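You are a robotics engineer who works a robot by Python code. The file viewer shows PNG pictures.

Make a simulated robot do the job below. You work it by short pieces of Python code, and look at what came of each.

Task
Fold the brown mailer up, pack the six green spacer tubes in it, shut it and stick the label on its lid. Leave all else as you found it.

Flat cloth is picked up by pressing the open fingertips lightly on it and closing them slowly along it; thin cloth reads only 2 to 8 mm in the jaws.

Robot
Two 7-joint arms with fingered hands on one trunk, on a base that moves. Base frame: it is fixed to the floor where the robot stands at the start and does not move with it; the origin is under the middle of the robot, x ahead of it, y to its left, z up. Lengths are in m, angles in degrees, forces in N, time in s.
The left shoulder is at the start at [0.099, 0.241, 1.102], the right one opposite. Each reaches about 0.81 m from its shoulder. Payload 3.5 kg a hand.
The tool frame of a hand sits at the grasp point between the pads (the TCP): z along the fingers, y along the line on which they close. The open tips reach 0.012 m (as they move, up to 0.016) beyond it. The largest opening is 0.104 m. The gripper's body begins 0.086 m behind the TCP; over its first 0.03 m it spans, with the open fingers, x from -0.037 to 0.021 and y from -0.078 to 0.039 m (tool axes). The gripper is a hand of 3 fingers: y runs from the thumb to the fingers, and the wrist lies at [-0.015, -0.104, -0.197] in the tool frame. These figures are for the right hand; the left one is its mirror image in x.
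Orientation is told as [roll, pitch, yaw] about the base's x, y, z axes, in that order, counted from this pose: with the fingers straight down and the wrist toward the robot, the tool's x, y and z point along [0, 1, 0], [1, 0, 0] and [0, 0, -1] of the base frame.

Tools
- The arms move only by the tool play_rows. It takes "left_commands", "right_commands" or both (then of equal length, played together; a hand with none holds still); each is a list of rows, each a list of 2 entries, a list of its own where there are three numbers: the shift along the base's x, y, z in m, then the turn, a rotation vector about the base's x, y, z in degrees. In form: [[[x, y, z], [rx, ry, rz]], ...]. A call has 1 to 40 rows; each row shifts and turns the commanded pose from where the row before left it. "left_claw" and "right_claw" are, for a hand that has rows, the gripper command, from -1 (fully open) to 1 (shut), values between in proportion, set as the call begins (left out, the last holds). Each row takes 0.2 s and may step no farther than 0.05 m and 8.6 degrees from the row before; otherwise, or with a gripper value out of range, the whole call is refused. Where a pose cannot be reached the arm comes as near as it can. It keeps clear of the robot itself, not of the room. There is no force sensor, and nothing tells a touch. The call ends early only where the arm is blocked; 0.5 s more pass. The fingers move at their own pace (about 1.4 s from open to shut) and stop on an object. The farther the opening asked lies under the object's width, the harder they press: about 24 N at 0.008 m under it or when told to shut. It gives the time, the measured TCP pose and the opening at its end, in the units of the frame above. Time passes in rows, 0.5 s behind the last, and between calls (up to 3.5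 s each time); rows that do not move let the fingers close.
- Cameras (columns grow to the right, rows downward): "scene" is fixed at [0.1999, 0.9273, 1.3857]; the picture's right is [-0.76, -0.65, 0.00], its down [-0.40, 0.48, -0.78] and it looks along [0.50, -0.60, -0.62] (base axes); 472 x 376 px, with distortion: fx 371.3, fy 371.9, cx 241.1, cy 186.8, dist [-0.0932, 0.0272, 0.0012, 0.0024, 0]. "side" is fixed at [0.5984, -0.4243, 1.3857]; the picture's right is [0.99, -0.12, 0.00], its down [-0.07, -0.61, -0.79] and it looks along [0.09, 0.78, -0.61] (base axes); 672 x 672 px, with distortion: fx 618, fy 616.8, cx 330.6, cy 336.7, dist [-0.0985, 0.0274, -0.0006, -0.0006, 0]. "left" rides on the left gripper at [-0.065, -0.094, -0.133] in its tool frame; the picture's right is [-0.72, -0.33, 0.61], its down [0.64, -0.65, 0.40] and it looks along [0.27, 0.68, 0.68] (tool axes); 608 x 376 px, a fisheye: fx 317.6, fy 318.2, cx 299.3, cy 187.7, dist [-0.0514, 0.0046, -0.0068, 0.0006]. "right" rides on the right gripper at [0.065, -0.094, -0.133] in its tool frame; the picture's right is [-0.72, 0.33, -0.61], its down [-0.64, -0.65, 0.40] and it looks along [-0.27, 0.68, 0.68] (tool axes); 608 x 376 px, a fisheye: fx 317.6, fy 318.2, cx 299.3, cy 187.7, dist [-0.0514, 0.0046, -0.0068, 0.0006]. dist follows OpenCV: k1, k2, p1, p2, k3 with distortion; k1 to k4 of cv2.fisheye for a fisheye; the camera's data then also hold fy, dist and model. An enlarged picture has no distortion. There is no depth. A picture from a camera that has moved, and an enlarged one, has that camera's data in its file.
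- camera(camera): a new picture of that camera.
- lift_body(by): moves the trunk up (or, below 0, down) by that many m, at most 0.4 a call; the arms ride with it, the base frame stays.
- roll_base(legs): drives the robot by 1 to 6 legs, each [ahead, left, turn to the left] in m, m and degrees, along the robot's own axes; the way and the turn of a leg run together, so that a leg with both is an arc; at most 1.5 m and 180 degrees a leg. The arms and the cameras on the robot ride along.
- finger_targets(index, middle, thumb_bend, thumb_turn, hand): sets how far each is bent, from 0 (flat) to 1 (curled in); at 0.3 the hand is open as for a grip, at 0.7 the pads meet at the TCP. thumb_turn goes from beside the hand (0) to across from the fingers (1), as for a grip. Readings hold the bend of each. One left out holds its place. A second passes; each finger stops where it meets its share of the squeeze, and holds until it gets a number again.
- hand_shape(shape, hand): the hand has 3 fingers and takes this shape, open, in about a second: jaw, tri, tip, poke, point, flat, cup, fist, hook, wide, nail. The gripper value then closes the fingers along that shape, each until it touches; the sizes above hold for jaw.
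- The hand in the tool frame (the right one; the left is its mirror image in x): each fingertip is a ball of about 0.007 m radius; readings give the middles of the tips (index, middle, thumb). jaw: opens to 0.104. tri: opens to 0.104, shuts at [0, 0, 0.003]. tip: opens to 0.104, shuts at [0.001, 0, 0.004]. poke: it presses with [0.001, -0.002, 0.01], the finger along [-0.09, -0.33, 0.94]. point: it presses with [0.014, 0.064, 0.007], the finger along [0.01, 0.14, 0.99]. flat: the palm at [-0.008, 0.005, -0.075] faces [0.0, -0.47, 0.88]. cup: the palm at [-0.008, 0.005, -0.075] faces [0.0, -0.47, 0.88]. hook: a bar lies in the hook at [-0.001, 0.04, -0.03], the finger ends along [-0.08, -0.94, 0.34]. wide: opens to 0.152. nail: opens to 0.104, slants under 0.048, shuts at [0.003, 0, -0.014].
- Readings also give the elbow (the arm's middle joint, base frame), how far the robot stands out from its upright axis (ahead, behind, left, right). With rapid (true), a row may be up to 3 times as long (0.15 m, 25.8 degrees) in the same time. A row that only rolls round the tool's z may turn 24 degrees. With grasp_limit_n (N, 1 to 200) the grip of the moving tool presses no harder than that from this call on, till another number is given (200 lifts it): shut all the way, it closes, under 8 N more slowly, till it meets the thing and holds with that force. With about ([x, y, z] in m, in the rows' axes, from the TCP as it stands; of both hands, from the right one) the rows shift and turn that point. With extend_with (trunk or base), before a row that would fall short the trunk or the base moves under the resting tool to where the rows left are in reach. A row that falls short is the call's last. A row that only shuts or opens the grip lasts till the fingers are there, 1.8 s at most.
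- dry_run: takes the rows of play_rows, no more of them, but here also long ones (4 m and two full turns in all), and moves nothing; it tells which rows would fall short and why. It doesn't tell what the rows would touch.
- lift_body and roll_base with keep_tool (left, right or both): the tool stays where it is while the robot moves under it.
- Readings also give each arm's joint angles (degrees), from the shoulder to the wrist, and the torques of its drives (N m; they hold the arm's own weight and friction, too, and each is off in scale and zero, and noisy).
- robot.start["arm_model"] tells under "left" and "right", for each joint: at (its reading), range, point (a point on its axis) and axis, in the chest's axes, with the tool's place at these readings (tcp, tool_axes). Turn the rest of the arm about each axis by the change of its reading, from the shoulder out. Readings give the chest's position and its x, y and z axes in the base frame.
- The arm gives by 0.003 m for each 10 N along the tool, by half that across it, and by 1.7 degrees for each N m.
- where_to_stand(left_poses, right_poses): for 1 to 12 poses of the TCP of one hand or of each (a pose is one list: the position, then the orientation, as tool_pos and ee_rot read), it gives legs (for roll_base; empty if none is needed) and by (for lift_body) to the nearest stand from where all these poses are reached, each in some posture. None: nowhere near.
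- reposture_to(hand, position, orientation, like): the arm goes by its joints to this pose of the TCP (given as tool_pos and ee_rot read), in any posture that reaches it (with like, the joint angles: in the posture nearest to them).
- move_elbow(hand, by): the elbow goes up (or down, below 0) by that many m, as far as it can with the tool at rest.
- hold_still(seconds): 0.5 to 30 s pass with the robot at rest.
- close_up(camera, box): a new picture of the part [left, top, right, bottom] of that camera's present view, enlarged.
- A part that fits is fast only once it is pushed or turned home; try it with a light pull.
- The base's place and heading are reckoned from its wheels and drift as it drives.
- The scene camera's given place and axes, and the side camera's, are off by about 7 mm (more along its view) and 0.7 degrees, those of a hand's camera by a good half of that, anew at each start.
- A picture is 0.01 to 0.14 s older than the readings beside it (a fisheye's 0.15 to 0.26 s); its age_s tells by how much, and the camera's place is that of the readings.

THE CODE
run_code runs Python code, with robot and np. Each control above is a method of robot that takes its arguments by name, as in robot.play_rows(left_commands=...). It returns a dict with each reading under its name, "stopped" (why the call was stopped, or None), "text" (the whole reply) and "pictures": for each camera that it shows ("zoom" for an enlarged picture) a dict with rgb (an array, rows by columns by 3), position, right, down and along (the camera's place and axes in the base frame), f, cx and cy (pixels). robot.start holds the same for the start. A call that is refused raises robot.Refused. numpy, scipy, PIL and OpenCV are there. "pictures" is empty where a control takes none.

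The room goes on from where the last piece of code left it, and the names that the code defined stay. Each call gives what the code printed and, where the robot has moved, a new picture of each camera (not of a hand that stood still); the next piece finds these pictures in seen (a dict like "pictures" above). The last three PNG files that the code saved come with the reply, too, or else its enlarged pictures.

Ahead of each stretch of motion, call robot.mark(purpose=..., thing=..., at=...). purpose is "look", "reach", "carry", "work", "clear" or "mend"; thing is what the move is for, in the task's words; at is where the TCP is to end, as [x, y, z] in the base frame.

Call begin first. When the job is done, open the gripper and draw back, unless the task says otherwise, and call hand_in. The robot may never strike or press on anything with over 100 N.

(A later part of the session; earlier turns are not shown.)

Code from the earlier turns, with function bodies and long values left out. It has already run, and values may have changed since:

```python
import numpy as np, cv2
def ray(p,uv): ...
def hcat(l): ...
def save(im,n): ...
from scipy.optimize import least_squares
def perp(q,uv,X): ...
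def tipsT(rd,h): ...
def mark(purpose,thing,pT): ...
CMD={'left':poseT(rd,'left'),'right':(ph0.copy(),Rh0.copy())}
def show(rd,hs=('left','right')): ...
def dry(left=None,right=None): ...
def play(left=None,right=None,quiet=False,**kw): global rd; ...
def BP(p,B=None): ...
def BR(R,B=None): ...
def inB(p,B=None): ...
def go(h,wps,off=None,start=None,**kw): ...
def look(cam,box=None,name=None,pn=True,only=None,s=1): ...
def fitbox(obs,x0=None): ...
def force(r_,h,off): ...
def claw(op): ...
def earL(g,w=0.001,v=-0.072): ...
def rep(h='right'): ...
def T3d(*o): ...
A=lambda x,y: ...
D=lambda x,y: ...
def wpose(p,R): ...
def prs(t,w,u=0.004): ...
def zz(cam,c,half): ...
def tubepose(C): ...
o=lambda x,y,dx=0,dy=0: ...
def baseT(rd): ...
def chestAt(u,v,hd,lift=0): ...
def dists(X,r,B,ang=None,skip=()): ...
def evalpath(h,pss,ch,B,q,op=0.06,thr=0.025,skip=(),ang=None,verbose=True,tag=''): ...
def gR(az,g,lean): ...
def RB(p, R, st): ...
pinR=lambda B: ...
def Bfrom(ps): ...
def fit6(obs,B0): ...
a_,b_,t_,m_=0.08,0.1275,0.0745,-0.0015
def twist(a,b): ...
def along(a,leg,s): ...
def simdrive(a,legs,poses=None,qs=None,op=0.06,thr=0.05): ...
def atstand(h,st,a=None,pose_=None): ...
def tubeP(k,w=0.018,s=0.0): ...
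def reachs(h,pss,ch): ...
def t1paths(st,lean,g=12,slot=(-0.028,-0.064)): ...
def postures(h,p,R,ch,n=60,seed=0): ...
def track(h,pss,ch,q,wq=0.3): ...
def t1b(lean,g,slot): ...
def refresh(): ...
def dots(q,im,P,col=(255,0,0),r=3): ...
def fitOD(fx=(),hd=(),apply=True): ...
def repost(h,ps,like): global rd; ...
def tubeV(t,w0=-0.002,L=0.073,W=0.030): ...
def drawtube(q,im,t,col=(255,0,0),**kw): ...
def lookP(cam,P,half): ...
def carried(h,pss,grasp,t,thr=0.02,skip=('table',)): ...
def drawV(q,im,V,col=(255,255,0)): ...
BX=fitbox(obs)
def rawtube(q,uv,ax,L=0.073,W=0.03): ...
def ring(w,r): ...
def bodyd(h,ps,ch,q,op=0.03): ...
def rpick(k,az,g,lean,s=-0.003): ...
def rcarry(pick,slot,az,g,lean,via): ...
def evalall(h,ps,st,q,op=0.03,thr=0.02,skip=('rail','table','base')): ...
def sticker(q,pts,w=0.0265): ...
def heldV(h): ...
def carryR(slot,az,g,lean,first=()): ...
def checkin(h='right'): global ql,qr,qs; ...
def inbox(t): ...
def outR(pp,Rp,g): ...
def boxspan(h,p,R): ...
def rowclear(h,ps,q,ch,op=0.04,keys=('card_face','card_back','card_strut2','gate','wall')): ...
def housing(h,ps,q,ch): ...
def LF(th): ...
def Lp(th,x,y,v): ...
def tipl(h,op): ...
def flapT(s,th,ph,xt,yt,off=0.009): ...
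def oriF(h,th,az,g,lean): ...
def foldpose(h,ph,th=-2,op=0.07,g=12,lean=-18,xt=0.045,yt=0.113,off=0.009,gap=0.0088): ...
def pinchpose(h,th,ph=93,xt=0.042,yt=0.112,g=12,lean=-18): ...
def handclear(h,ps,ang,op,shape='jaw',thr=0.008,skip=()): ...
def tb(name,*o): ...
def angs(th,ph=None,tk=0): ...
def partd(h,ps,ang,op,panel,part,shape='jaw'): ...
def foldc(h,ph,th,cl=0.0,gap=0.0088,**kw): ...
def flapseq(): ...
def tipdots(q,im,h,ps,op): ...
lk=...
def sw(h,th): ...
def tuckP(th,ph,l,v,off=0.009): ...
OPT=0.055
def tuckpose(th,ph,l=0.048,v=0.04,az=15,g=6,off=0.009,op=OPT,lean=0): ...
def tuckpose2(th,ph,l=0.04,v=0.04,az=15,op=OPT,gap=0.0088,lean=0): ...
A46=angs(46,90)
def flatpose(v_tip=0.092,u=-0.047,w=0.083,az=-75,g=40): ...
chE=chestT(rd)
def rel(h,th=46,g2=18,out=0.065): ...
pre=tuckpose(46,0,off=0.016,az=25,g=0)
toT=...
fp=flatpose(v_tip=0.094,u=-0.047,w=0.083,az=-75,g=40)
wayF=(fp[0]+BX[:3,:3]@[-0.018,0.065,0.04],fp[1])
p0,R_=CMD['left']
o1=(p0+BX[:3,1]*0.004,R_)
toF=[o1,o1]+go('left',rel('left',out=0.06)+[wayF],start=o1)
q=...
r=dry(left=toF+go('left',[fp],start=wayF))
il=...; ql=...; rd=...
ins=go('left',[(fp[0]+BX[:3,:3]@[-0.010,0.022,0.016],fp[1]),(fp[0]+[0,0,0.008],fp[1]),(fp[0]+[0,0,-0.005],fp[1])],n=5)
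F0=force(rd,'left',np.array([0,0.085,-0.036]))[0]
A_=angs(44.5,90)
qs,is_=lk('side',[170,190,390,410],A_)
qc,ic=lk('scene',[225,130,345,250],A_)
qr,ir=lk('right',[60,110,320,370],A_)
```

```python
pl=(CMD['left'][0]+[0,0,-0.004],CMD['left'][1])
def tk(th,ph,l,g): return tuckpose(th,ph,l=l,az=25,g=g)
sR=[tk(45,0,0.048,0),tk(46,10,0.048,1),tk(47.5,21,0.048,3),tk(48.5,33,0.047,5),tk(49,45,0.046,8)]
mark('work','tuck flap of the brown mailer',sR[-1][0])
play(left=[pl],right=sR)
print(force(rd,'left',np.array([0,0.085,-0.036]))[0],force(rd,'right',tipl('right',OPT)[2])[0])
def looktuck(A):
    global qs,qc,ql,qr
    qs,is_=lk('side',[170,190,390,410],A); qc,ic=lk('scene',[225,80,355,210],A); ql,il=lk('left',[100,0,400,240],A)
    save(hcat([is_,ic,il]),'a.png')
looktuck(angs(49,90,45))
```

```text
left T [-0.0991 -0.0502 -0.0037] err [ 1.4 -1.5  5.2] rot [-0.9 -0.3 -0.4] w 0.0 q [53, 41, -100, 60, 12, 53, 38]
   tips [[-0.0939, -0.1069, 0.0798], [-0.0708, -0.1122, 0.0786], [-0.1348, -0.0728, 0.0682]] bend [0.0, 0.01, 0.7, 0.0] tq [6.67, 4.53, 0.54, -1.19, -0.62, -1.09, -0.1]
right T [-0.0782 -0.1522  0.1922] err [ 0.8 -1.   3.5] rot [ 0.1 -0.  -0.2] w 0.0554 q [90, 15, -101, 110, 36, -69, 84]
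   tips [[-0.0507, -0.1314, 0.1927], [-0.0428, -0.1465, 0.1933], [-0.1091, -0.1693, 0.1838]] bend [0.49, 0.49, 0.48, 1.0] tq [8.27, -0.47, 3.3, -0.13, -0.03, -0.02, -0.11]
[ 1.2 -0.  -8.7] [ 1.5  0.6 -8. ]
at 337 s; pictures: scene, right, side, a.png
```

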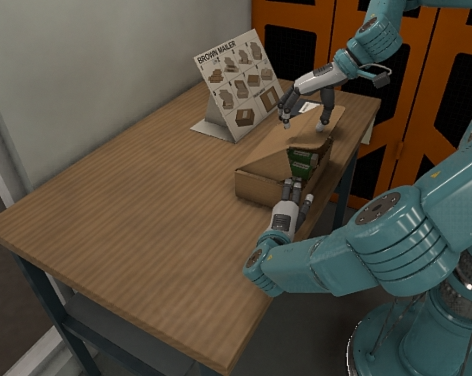

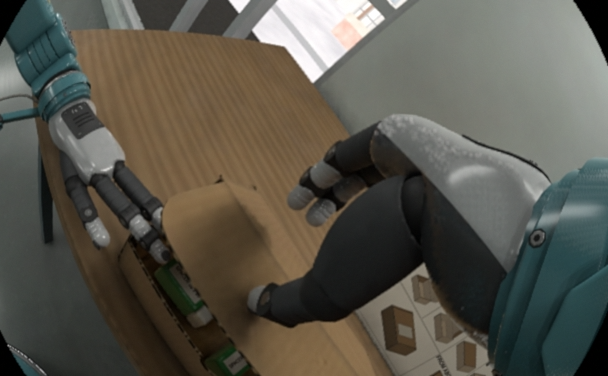

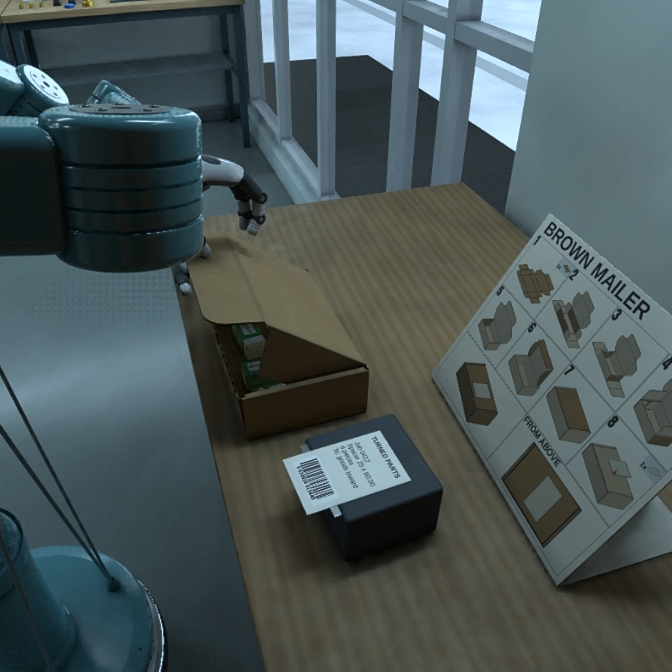

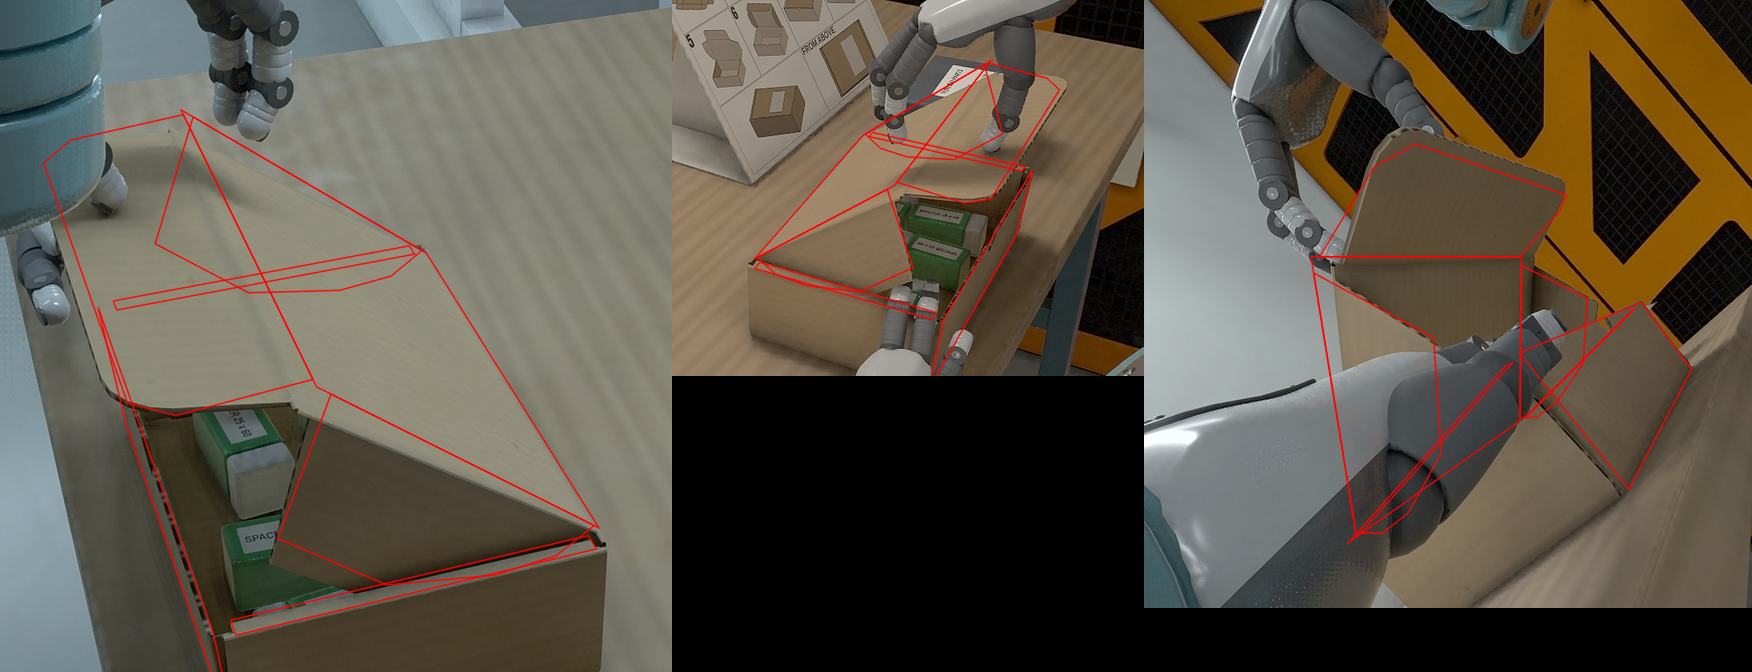

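```python
def lineres(q,uv,P0,P1):
    d=ray(q,uv)[0]; e=P1-P0; n=np.cross(d,e); n/=np.linalg.norm(n); return (P0-q['position'])@n
def fitlid(pts=(),edges=(),x0=(50,40)):
    def res(x):
        r=[perp(q,uv,BP(Lp(x[0],0,0.155,s*0.115))) for q,uv,s in pts]
        r+=[[lineres(q,uv,BP(tuckP(x[0],x[1],0.067,-0.1,0)),BP(tuckP(x[0],x[1],0.067,0.1,0)))] for q,uv in edges]
        return np.concatenate(r)*1000
    s=least_squares(res,x0); print('lid,tuck',s.x.round(1),'res',s.fun.round(1)); 
    T_=inB(tipsT(rd,'right')[2]); ex,ey=LF(s.x[0]); c=T_-Lp(s.x[0],0,0.155,T_[1]); p=np.radians(s.x[1]); d=np.sin(p)*ex+np.cos(p)*ey; n=-np.cos(p)*ex+np.sin(p)*ey
    print('thumb l',(c@d).round(4),'off',(c@n).round(4),'edge',tuckP(*s.x,0.067,0,0).round(4)); return s.x
x=fitlid([(qs,(296,406),-1),(qc,(902-672,198),1)],[(ql,(1412-1144,129)),(ql,(1555-1144,180)),(qs,(92,360)),(qc,(1040-672,135))])
print([inB(t).round(4).tolist() for t in tipsT(rd,'left')])
```

```text
lid,tuck [53.  34.8] res [ 1.  -0.8 -0.8  0.1 -0.4  0.6  1.1 -0.6  0.  -0.5]
thumb l 0.0403 off 0.015 edge [-0.1088  0.      0.1698]
[[-0.0643, 0.099, 0.0798], [-0.0414, 0.093, 0.0786], [-0.1041, 0.1345, 0.0682]]
at 337 s; pictures: none, as the robot has not moved
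```

```python
def tk(th,ph,l,g,off=0.012): return tuckpose(th,ph,l=l,az=25,g=g,off=off)
sR=[tk(53,47,0.042,10,0.011),tk(53,60,0.044,12,0.0105),tk(53,73,0.045,14,0.010),tk(53,85,0.045,17,0.0095)]
print(handclear('right',sR[-1],angs(53,90,85),OPT,thr=0.012))
sR[-1]=tk(53,85,0.045,19,0.0095); print(handclear('right',sR[-1],angs(53,90,85),OPT,thr=0.012))
play(right=sR)
print(force(rd,'left',np.array([0,0.085,-0.036]))[0],force(rd,'right',tipl('right',OPT)[2])[0])
looktuck(angs(53,90,83))
```

```text
{'lid': (-4, 'index'), 'tuck': (1, 'thumb')}
{'lid': (-3, 'index'), 'tuck': (1, 'thumb')}
right T [-0.0784 -0.152   0.1576] err [-0.1 -0.   3.8] rot [-0.1  0.4  0.1] w 0.0563 q [83, 17, -107, 113, 13, -70, 93]
   tips [[-0.0516, -0.1314, 0.1642], [-0.0437, -0.1465, 0.1649], [-0.1114, -0.1654, 0.1426]] bend [0.49, 0.49, 0.48, 0.99] tq [8.6, -0.02, 3.85, -0.03, -0.54, -0.14, -0.05]
[ 1.3 -0.2 -8.4] [ 4.3  1.7 -6.9]
at 338 s; pictures: scene, right, side, a.png
```

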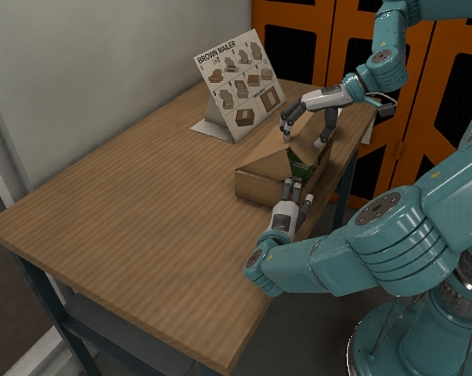

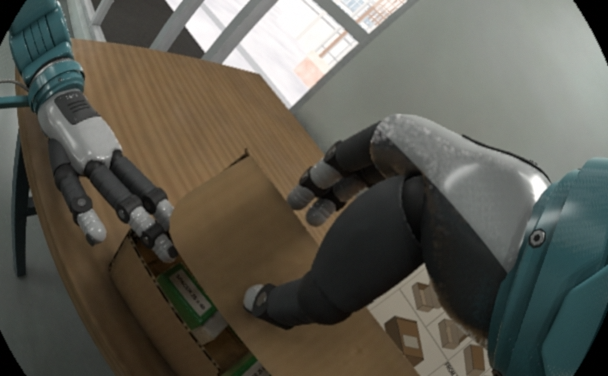

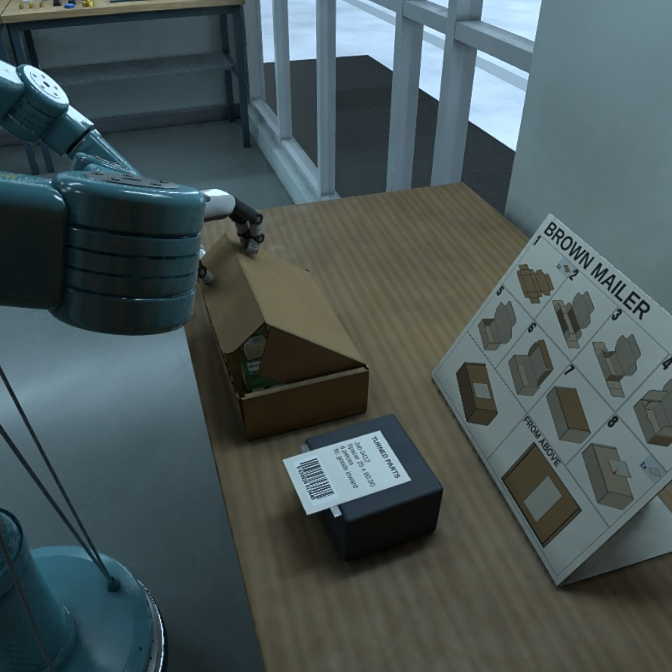

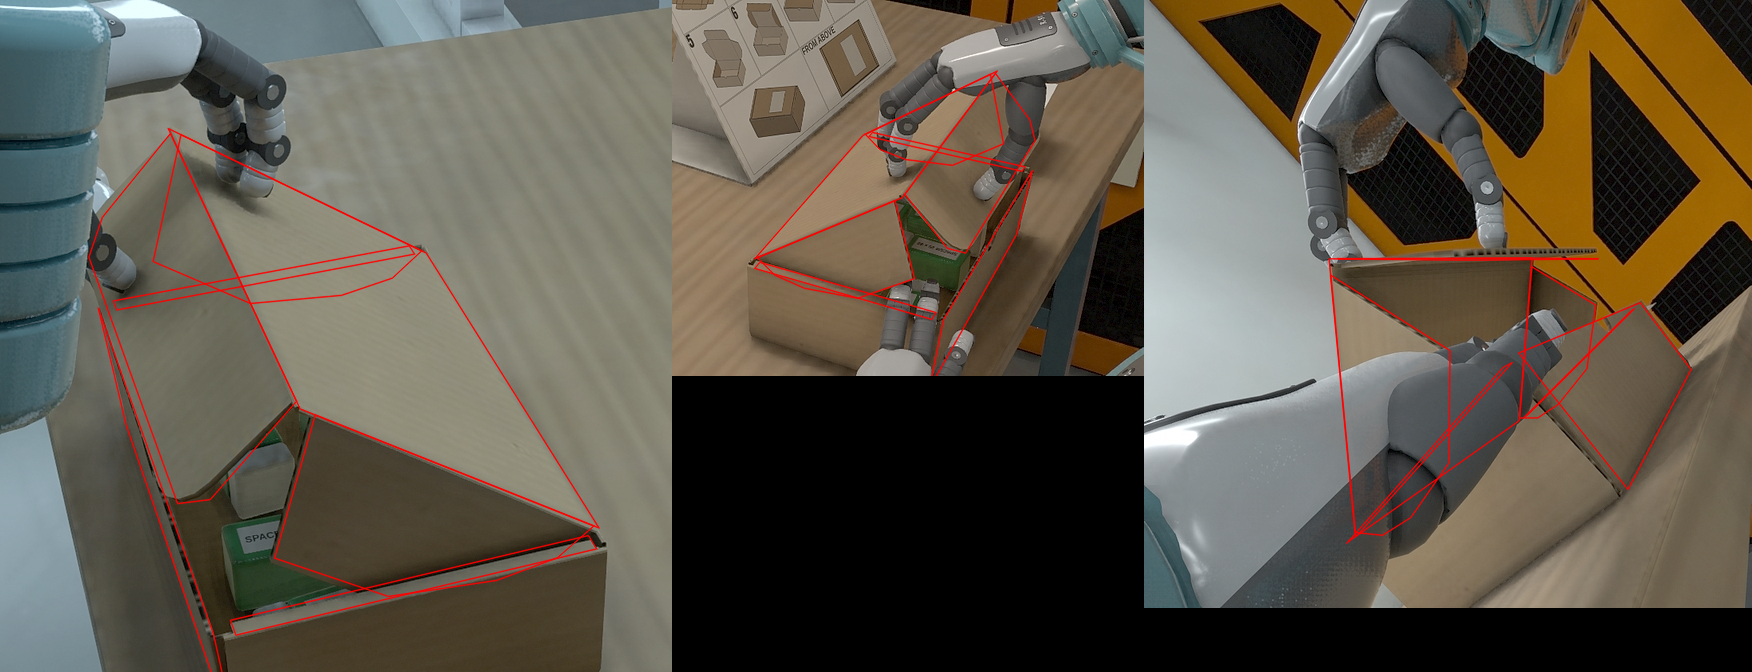

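```python
def tipwall(v=0.126,u=-0.04,w=0.0745,az=-66,g=38):
    R=gR(az,g,0); return BP(np.array([u,v,w])-R@[0.011,0.1067,-0.020]),BR(R)
p0,R_=CMD['left']; tw=tipwall()
print(inB(p0+R_@[0.011,0.1067,-0.020]).round(4),inB(tw[0]+tw[1]@[-0.0124,0.0974,-0.0256]).round(4))
mv=[(p0+[0,0,0.008],R_)]+go('left',[(tw[0]+[0,0,0.0095],tw[1])],start=(p0+[0,0,0.008],R_),n=2)+[(tw[0]+[0,0,0.002],tw[1]),(tw[0]+[0,0,-0.001],tw[1])]
for p in mv[-2:]: print(handclear('left',p,angs(53,90,80),0.04,'flat',thr=0.012))
r=dry(left=mv)
if 'every row' in r['text']:
    mark('work','left wall of the brown mailer',tw[0])
    play(left=mv)
    print(force(rd,'left',np.array([0,0.1,-0.022]))[0],force(rd,'right',tipl('right',OPT)[2])[0])
    print([inB(t).round(4).tolist() for t in tipsT(rd,'left')],[inB(t).round(4).tolist() for t in tipsT(rd,'right')])
    looktuck(angs(53,90,80)); qr,ir=lk('right',[60,130,300,370],angs(53,90,80)); save(ir,'b.png')
```

```text
[-0.0405  0.0938  0.075 ] [-0.0658  0.1263  0.0732]
{'F': (11, 'index'), 'dL': (5, 'middle'), 'oL': (-7, 'index'), 'sL': (-7, 'index'), 'iL': (0, 'index')}
{'F': (11, 'index'), 'dL': (6, 'middle'), 'oL': (-9, 'index'), 'sL': (-9, 'middle'), 'iL': (0, 'index')}
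DRY: every row is in reach
left fingertips at the last pose, as now bent (base frame): [[0.514, 0.37, 0.874], [0.538, 0.375, 0.872], [0.462, 0.388, 0.865]]
left T [-0.1103 -0.0242 -0.0044] err [ 1.5 -4.8  3.5] rot [-0.5 -0.3 -0.8] w 0.0 q [49, 50, -96, 72, 17, 43, 34]
   tips [[-0.0962, -0.0835, 0.078], [-0.0695, -0.0839, 0.08], [-0.1411, -0.0545, 0.0669]] bend [0.0, 0.0, 0.7, 0.0] tq [4.98, 8.48, 0.87, -2.72, -0.22, -1.42, -0.11]
[ 0.6  5.1 -8.2] [ 3.8 -0.5 -5.6]
[[-0.0658, 0.1225, 0.078], [-0.0391, 0.1213, 0.08], [-0.1097, 0.1529, 0.0669]] [[-0.0211, 0.0735, 0.165], [-0.0156, 0.0573, 0.1647], [-0.0807, 0.0388, 0.142]]
at 339 s; pictures: scene, left, side, a.png, b.png
```

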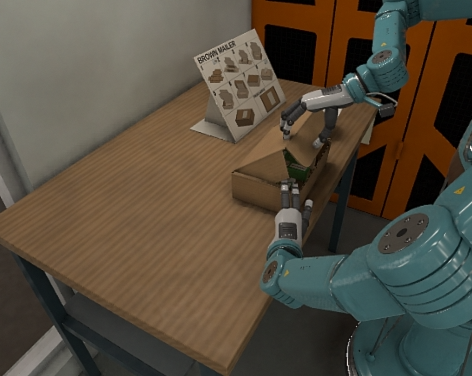

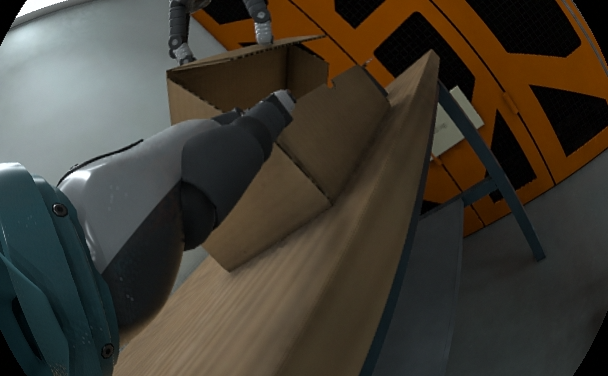

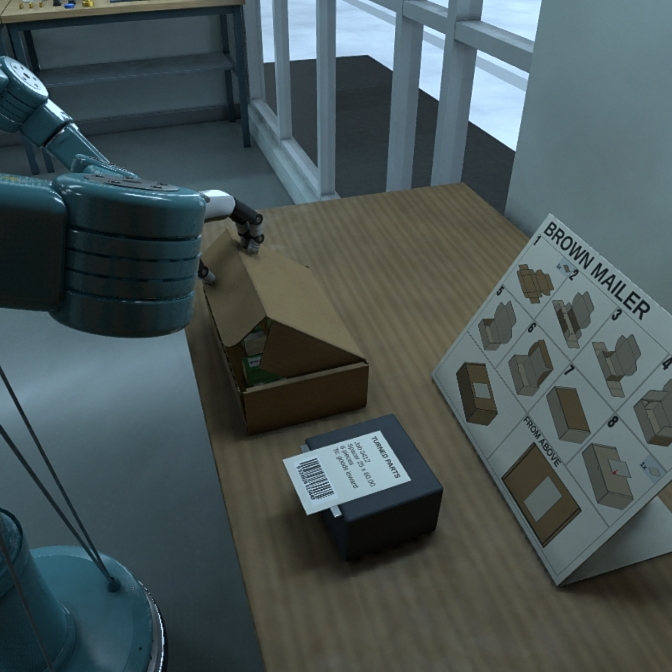

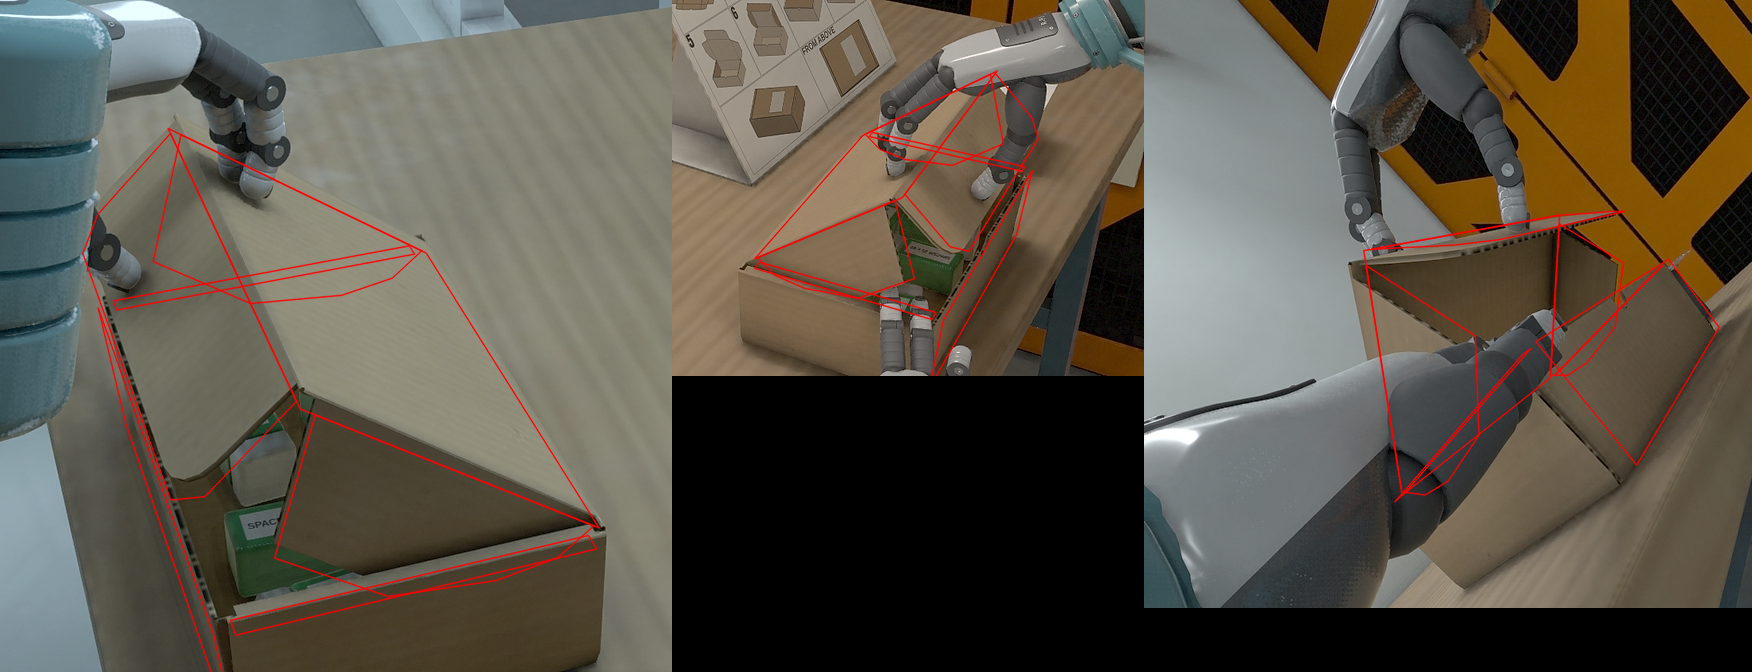

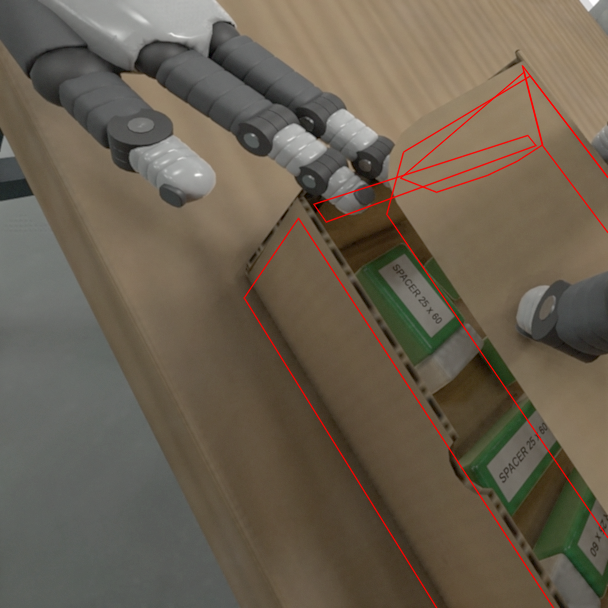

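```python
obs=[(qs,(605,530),(0.083,-b_,t_)),(qs,(598,662),(a_,-b_,m_)),(qs,(222,619),(-a_,-b_,t_)),(qr,(246,272),(-a_,b_,m_)),(qr,(520,53),(0.083,0.1235,t_)),(qc,(738-672,269),(0.082,b_,t_)),(qc,(741-672,342),(a_,b_,m_)),(ql,(1620-1144,483),(-a_,b_,m_)),(ql,(1463-1144,588),(a_,b_,m_))]
fit6(obs,BX)
BX=fitbox(obs)
x=fitlid([(qs,(300,388),-1),(qc,(893-672,204),1)],[(ql,(1520-1144,236)),(ql,(1600-1144,216)),(qs,(150,430)),(qr,(440,290)),(qr,(530,405))],x0=(53,82))
print([inB(t).round(4).tolist() for t in tipsT(rd,'left')],[inB(t).round(4).tolist() for t in tipsT(rd,'right')])
qr,ir=lk('right',[130,170,250,290],angs(x[0],90,x[1])); qc,ic=lk('scene',[265,165,315,205],angs(x[0],90,x[1])); save(hcat([ir,ic]),'a.png')
```

```text
pos [-0.0251 -0.184   0.0028] euler xyz [ 2.9218 -2.1627  4.1157] rms 13.97
box [-0.0241 -0.1881  2.8748] rms mm 15.66
lid,tuck [53.1 78.4] res [ 0.7  0.7  1.2 -1.   0.8 -1.7  1.4 -0.8  1.   0.8 -1.2]
thumb l 0.0475 off 0.0085 edge [-0.0921  0.      0.1227]
[[-0.0668, 0.108, 0.078], [-0.0401, 0.1064, 0.08], [-0.1102, 0.1392, 0.0669]] [[-0.023, 0.0583, 0.165], [-0.0177, 0.0421, 0.1647], [-0.0832, 0.0247, 0.142]]
at 339 s; pictures: a.png
```

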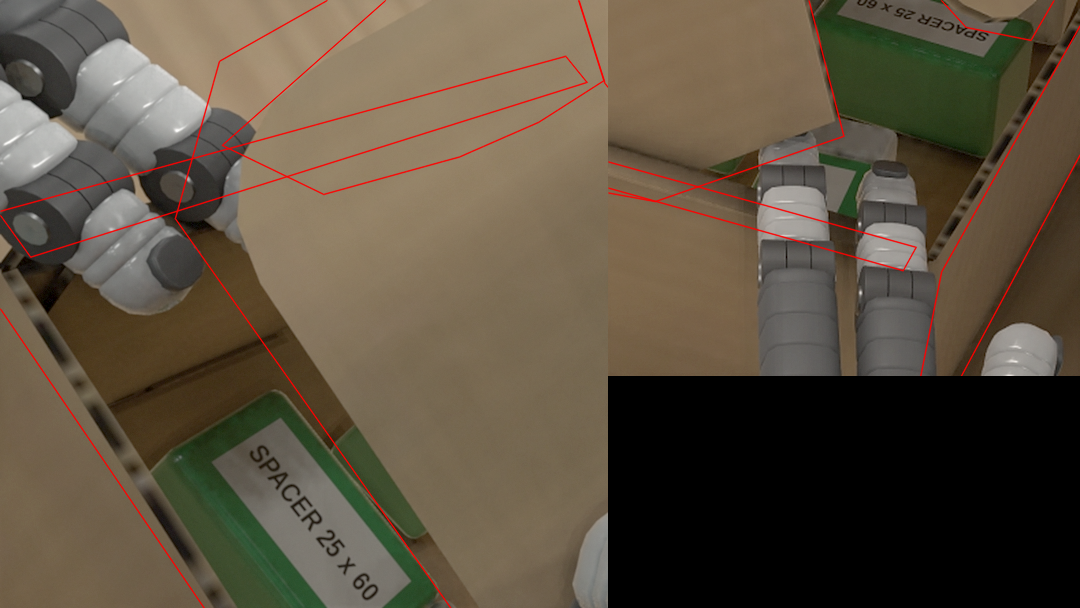

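```python
print([round(np.linalg.norm(perp(q,uv,BP(P)))*1000,1) for q,uv,P in obs])
good=sorted(obs,key=lambda o:np.linalg.norm(perp(o[0],o[1],BP(o[2]))))[:-1]
fit6(good,BX); BX=fitbox(good); print([round(np.linalg.norm(perp(q,uv,BP(P)))*1000,1) for q,uv,P in obs])
print([inB(t).round(4).tolist() for t in tipsT(rd,'left')],[inB(t).round(4).tolist() for t in tipsT(rd,'right')])
A_=angs(53,90,80)
qr,ir=lk('right',[130,170,250,290],A_); qc,ic=lk('scene',[225,130,325,230],A_); qs,is_=lk('side',[190,230,400,440],A_); save(hcat([ir,ic,is_]),'a.png')
```

```text
[np.float64(5.6), np.float64(6.0), np.float64(5.0), np.float64(10.3), np.float64(42.7), np.float64(6.2), np.float64(5.9), np.float64(3.4), np.float64(10.0)]
pos [-0.0233 -0.1973  0.0016] euler xyz [-0.6809 -0.0565  0.8141] rms 2.02
box [-0.0233 -0.196   1.034 ] rms mm 2.41
[np.float64(2.6), np.float64(2.2), np.float64(1.7), np.float64(3.2), np.float64(51.3), np.float64(0.7), np.float64(2.3), np.float64(2.1), np.float64(3.4)]
[[-0.0709, 0.1138, 0.078], [-0.0442, 0.113, 0.08], [-0.1152, 0.1436, 0.0669]] [[-0.0255, 0.0655, 0.165], [-0.0197, 0.0494, 0.1647], [-0.0846, 0.03, 0.142]]
at 339 s; pictures: a.png
```

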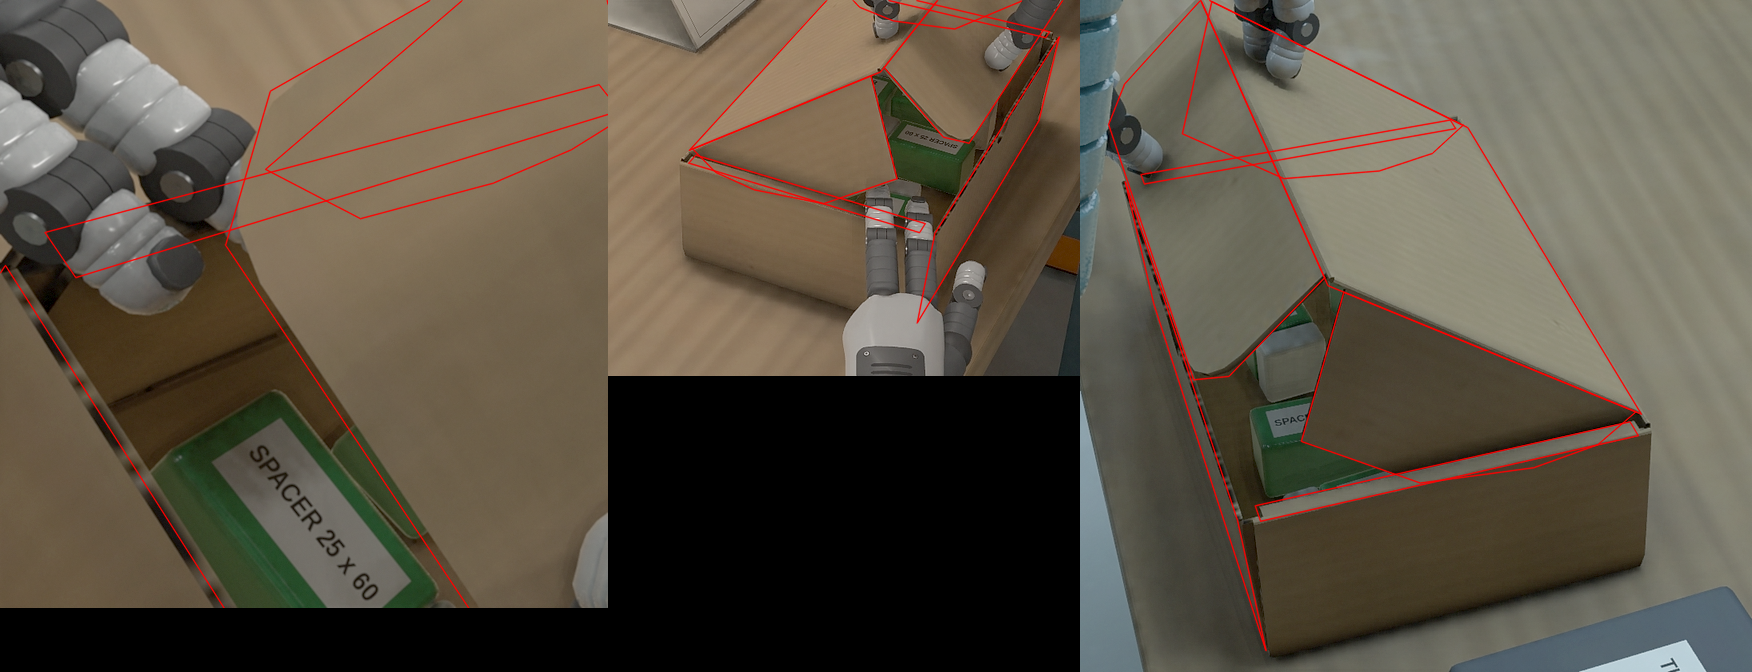

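```python
tw=tipwall(v=0.1275,u=-0.043,w=0.0735); p0,R_=CMD['left']; vv=BX[:3,1]; uu=BX[:3,0]
mv=[(p0+[0,0,0.008]-0.003*vv-0.002*uu,R_),(p0+[0,0,0.0115]+0.001*vv-0.003*uu,R_),(tw[0]+[0,0,0.012]+0.001*vv,tw[1]),(tw[0]+[0,0,0.008],tw[1]),(tw[0],tw[1])]
play(left=mv)
print(force(rd,'left',np.array([0,0.1,-0.022]))[0],force(rd,'right',tipl('right',OPT)[2])[0])
print([inB(t).round(4).tolist() for t in tipsT(rd,'left')],[inB(t).round(4).tolist() for t in tipsT(rd,'right')])
qr,ir=lk('right',[130,170,250,290],A_); qc,ic=lk('scene',[225,130,325,230],A_); qs,is_=lk('side',[190,230,400,440],A_); save(hcat([ir,ic,is_]),'a.png')
```

```text
left T [-0.109  -0.0124 -0.0018] err [-0.1 -3.4  6.1] rot [-0.6 -0.4 -0.6] w 0.0 q [49, 50, -96, 70, 15, 45, 35]
   tips [[-0.0955, -0.0711, 0.0784], [-0.0704, -0.0732, 0.081], [-0.1402, -0.0423, 0.0695]] bend [0.0, 0.0, 0.7, 0.0] tq [5.93, 7.79, 1.12, -2.2, -0.13, -1.33, 0.07]
[ 1.7  3.6 -7.6] [ 1.9 -1.5 -3.9]
[[-0.0699, 0.1262, 0.0784], [-0.0449, 0.1237, 0.081], [-0.1141, 0.1559, 0.0695]] [[-0.027, 0.0652, 0.1654], [-0.0196, 0.0494, 0.1645], [-0.0835, 0.0301, 0.143]]
at 341 s; pictures: scene, left, side, a.png
```

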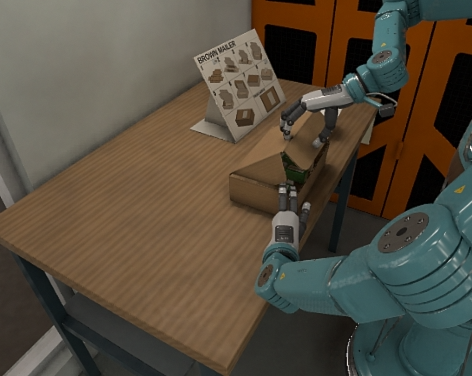

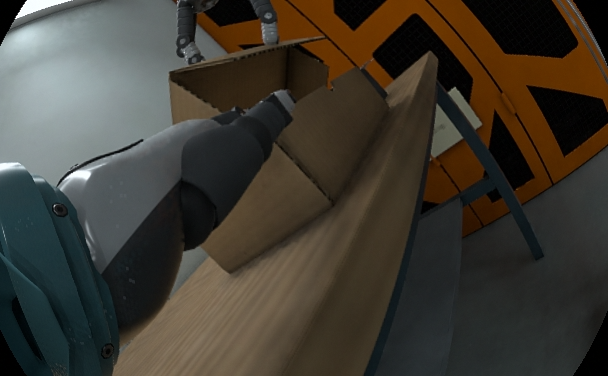

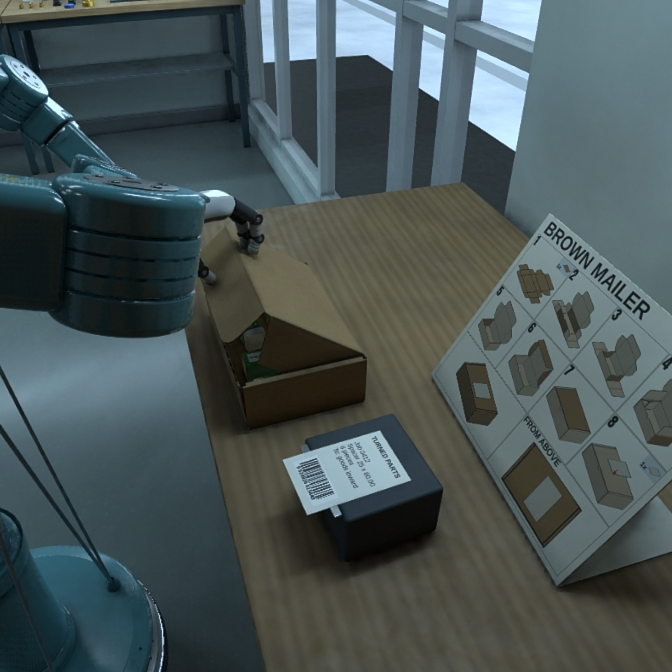

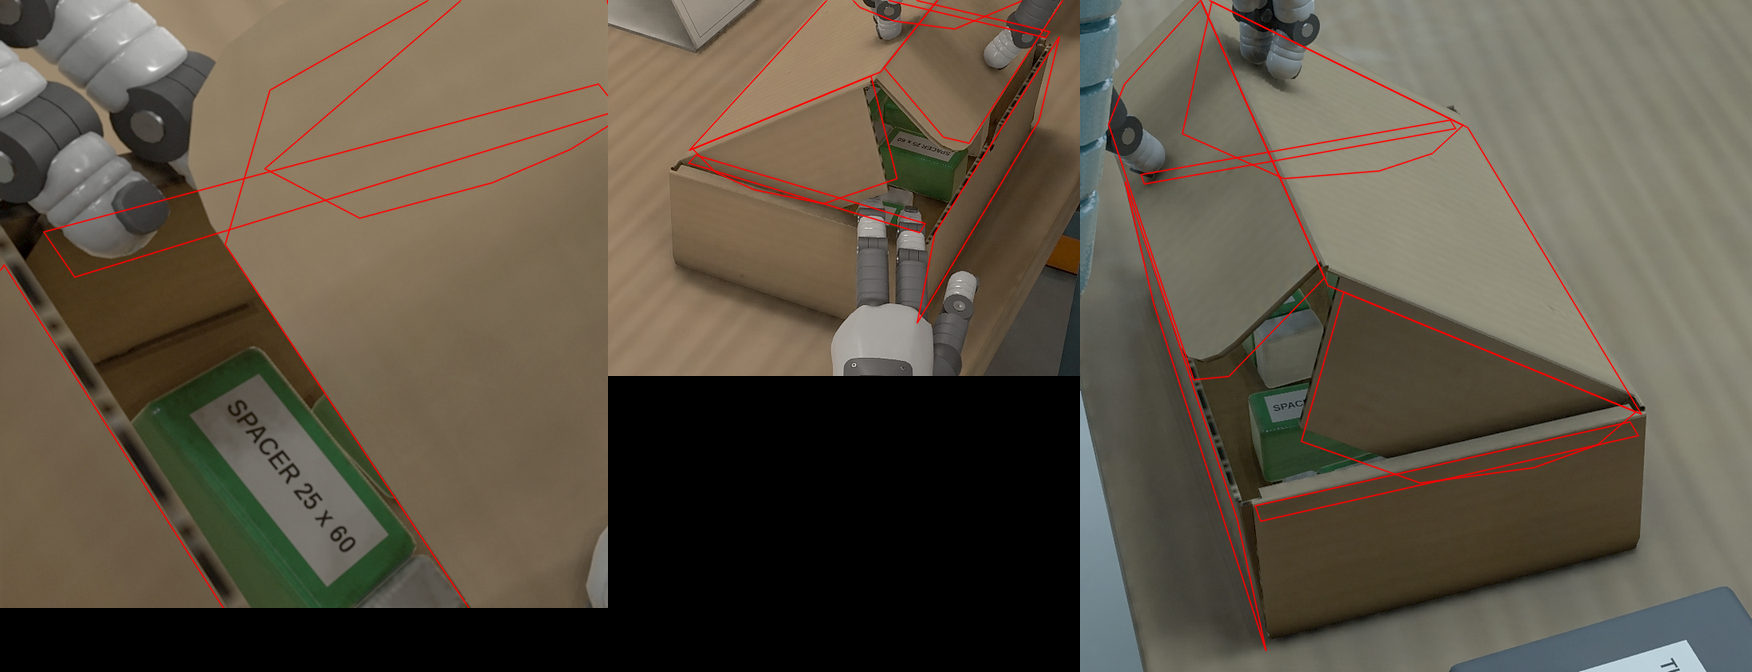

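```python
obs=[(qs,(1645-1080,414),(0.083,-b_,t_)),(qs,(1638-1080,547),(a_,-b_,m_)),(qs,(1254-1080,504),(-a_,-b_,t_)),(qs,(1268-1080,638),(-a_,-b_,m_)),(qc,(671-608,170),(0.082,b_,t_)),(qc,(674-608,264),(a_,b_,m_))]
BX=fitbox(obs); print([inB(t).round(4).tolist() for t in tipsT(rd,'left')])
p0,R_=CMD['left']; vv=BX[:3,1]; uu=BX[:3,0]
tw=tipwall(v=0.128,u=-0.050,w=0.0735); print(inB(p0+R_@[0.011,0.1067,-0.020]).round(4))
mv=[(p0+[0,0,0.0045]-0.002*vv-0.001*uu,R_),(p0+[0,0,0.0052]+0.002*vv-0.005*uu,R_),(tw[0]+[0,0,0.0058]-0.003*vv,tw[1]),(tw[0]+[0,0,0.0062]+0.001*vv,tw[1]),(tw[0]+[0,0,0.0062]+0.001*vv,tw[1])]
play(left=mv)
print(force(rd,'left',np.array([0,0.1,-0.022]))[0],force(rd,'right',tipl('right',OPT)[2])[0])
print([inB(t).round(4).tolist() for t in tipsT(rd,'left')],[inB(t).round(4).tolist() for t in tipsT(rd,'right')])
qr,ir=lk('right',[130,160,250,280],A_); qc,ic=lk('scene',[220,130,320,230],A_); qs,is_=lk('side',[190,230,400,440],A_); save(hcat([ir,ic,is_]),'a.png')
```

```text
box [-0.0218 -0.1842  1.5014] rms mm 1.45
[[-0.0707, 0.115, 0.0784], [-0.0456, 0.1123, 0.081], [-0.1146, 0.145, 0.0695]]
[-0.0437  0.1161  0.0735]
left T [-0.114  -0.0027  0.001 ] err [ 2.  -6.1  2.7] rot [ 0.4  0.2 -0.6] w 0.0 q [50, 53, -96, 72, 15, 45, 36]
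   tips [[-0.0992, -0.0638, 0.0799], [-0.0735, -0.0636, 0.0804], [-0.1443, -0.034, 0.0721]] bend [0.0, 0.0, 0.7, 0.0] tq [6.36, 9.32, 1.7, -1.3, -0.07, -0.21, -0.02]
[-1.4  6.4 -3.5] [ 2.4 -0.9 -4.4]
[[-0.0742, 0.1224, 0.0799], [-0.0485, 0.1219, 0.0804], [-0.1186, 0.1534, 0.0721]] [[-0.0275, 0.053, 0.1645], [-0.0202, 0.0375, 0.1645], [-0.0842, 0.0187, 0.143]]
at 342 s; pictures: scene, left, side, a.png
```

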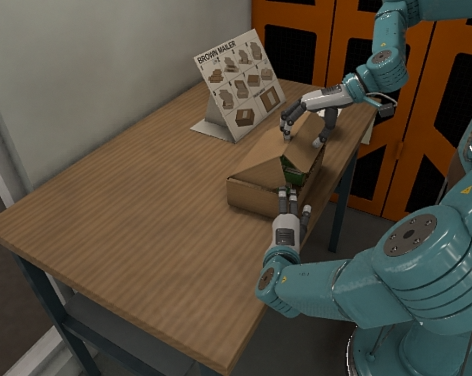

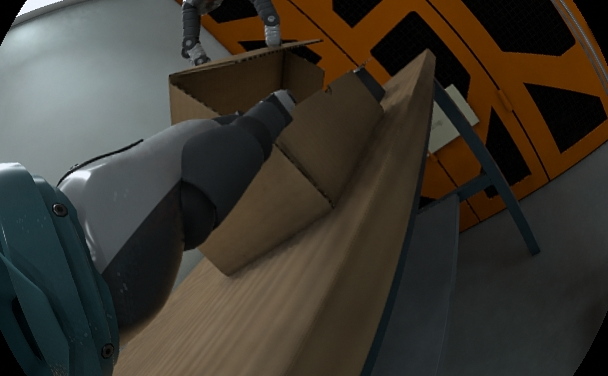

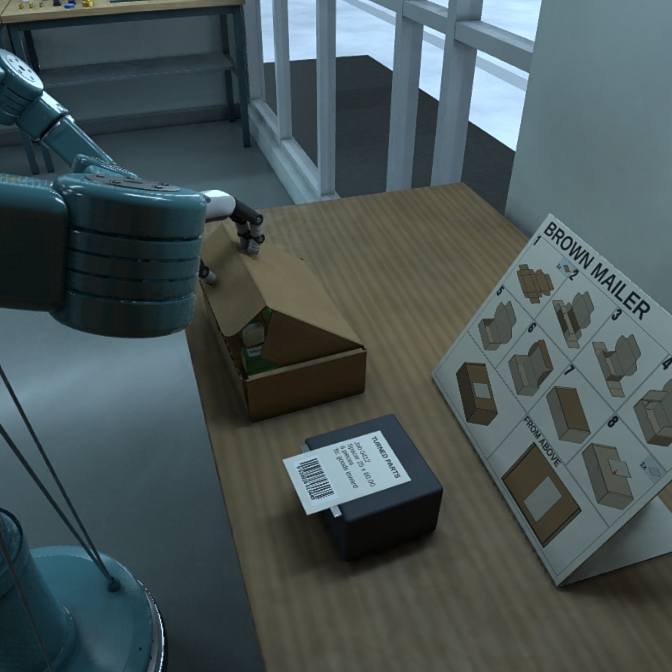

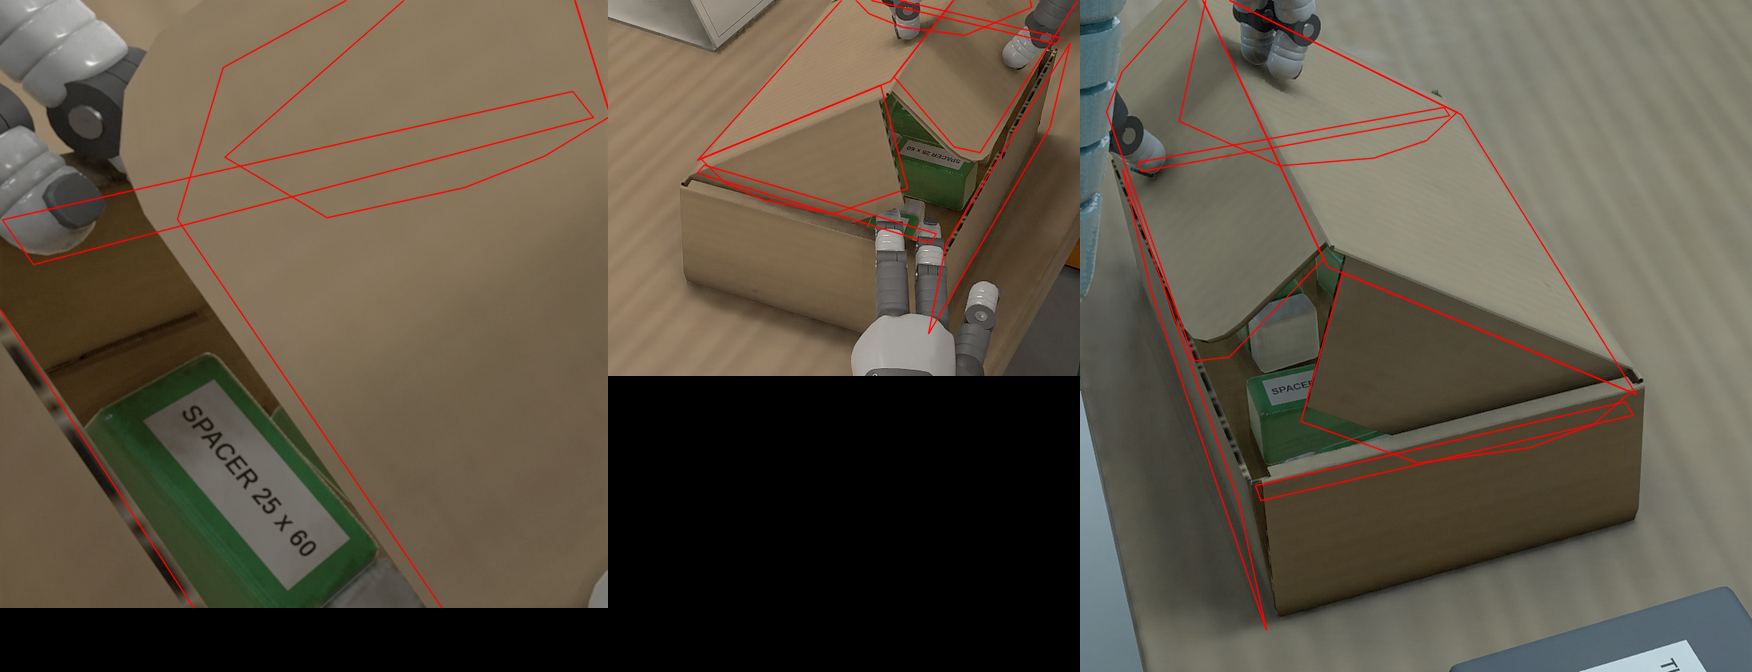

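```python
qc,ic=lk('scene',[262,168,312,208],A_); qc2,ic2=look('scene',[262,168,312,208],pn=False); ql,il=look('left',[190,70,310,170],pn=False)
save(hcat([cv2.resize(ic2,None,fx=1.7,fy=1.7,interpolation=cv2.INTER_CUBIC),il]),'a.png')
qr,ir=look('right',[100,150,200,250],pn=False); save(ir,'b.png')
```

```text
at 342 s; pictures: a.png, b.png
```

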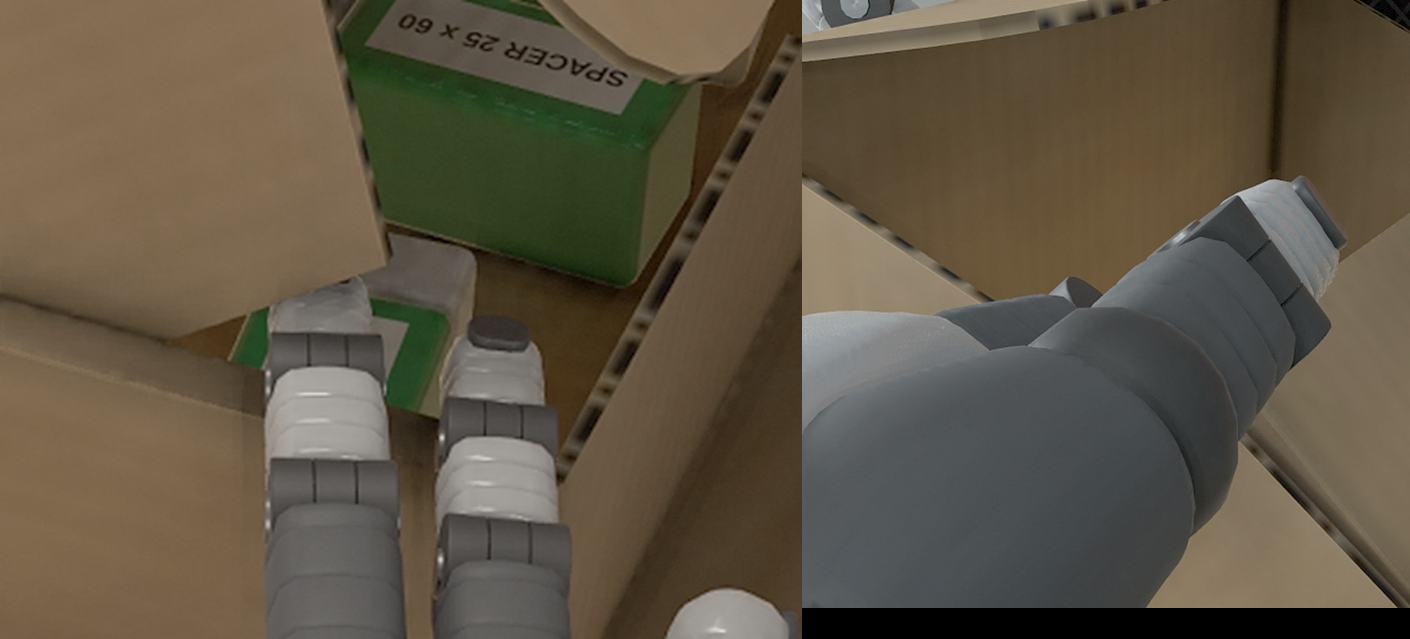

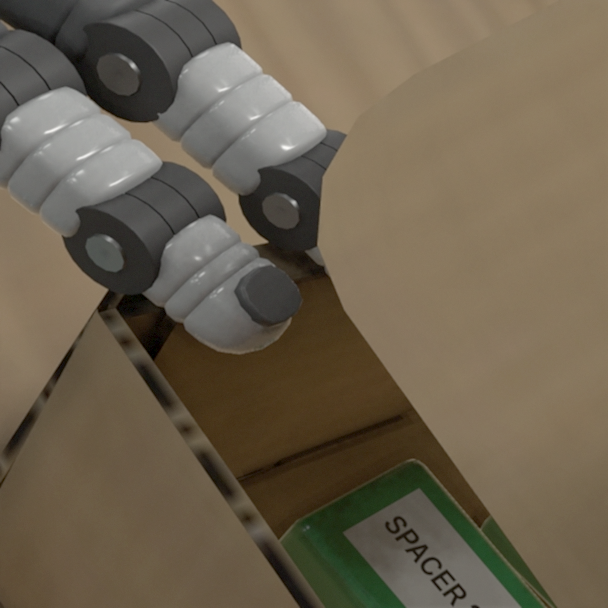

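```python
import inspect
P={}
for c in ['scene','side','left','right']:
    r=robot.camera(camera=c); P[c]=r['pictures'][c]
from PIL import Image
Image.fromarray(P['side']['rgb']).save('a_side.png')
Image.fromarray(P['scene']['rgb']).resize((944,752),Image.LANCZOS).save('a_scene.png')
Image.fromarray(np.vstack([P['left']['rgb'],P['right']['rgb']])).resize((912,1128),Image.LANCZOS).save('a_hands.png')
```

```text
at 342 s; pictures: a_side.png, a_scene.png, a_hands.png
```

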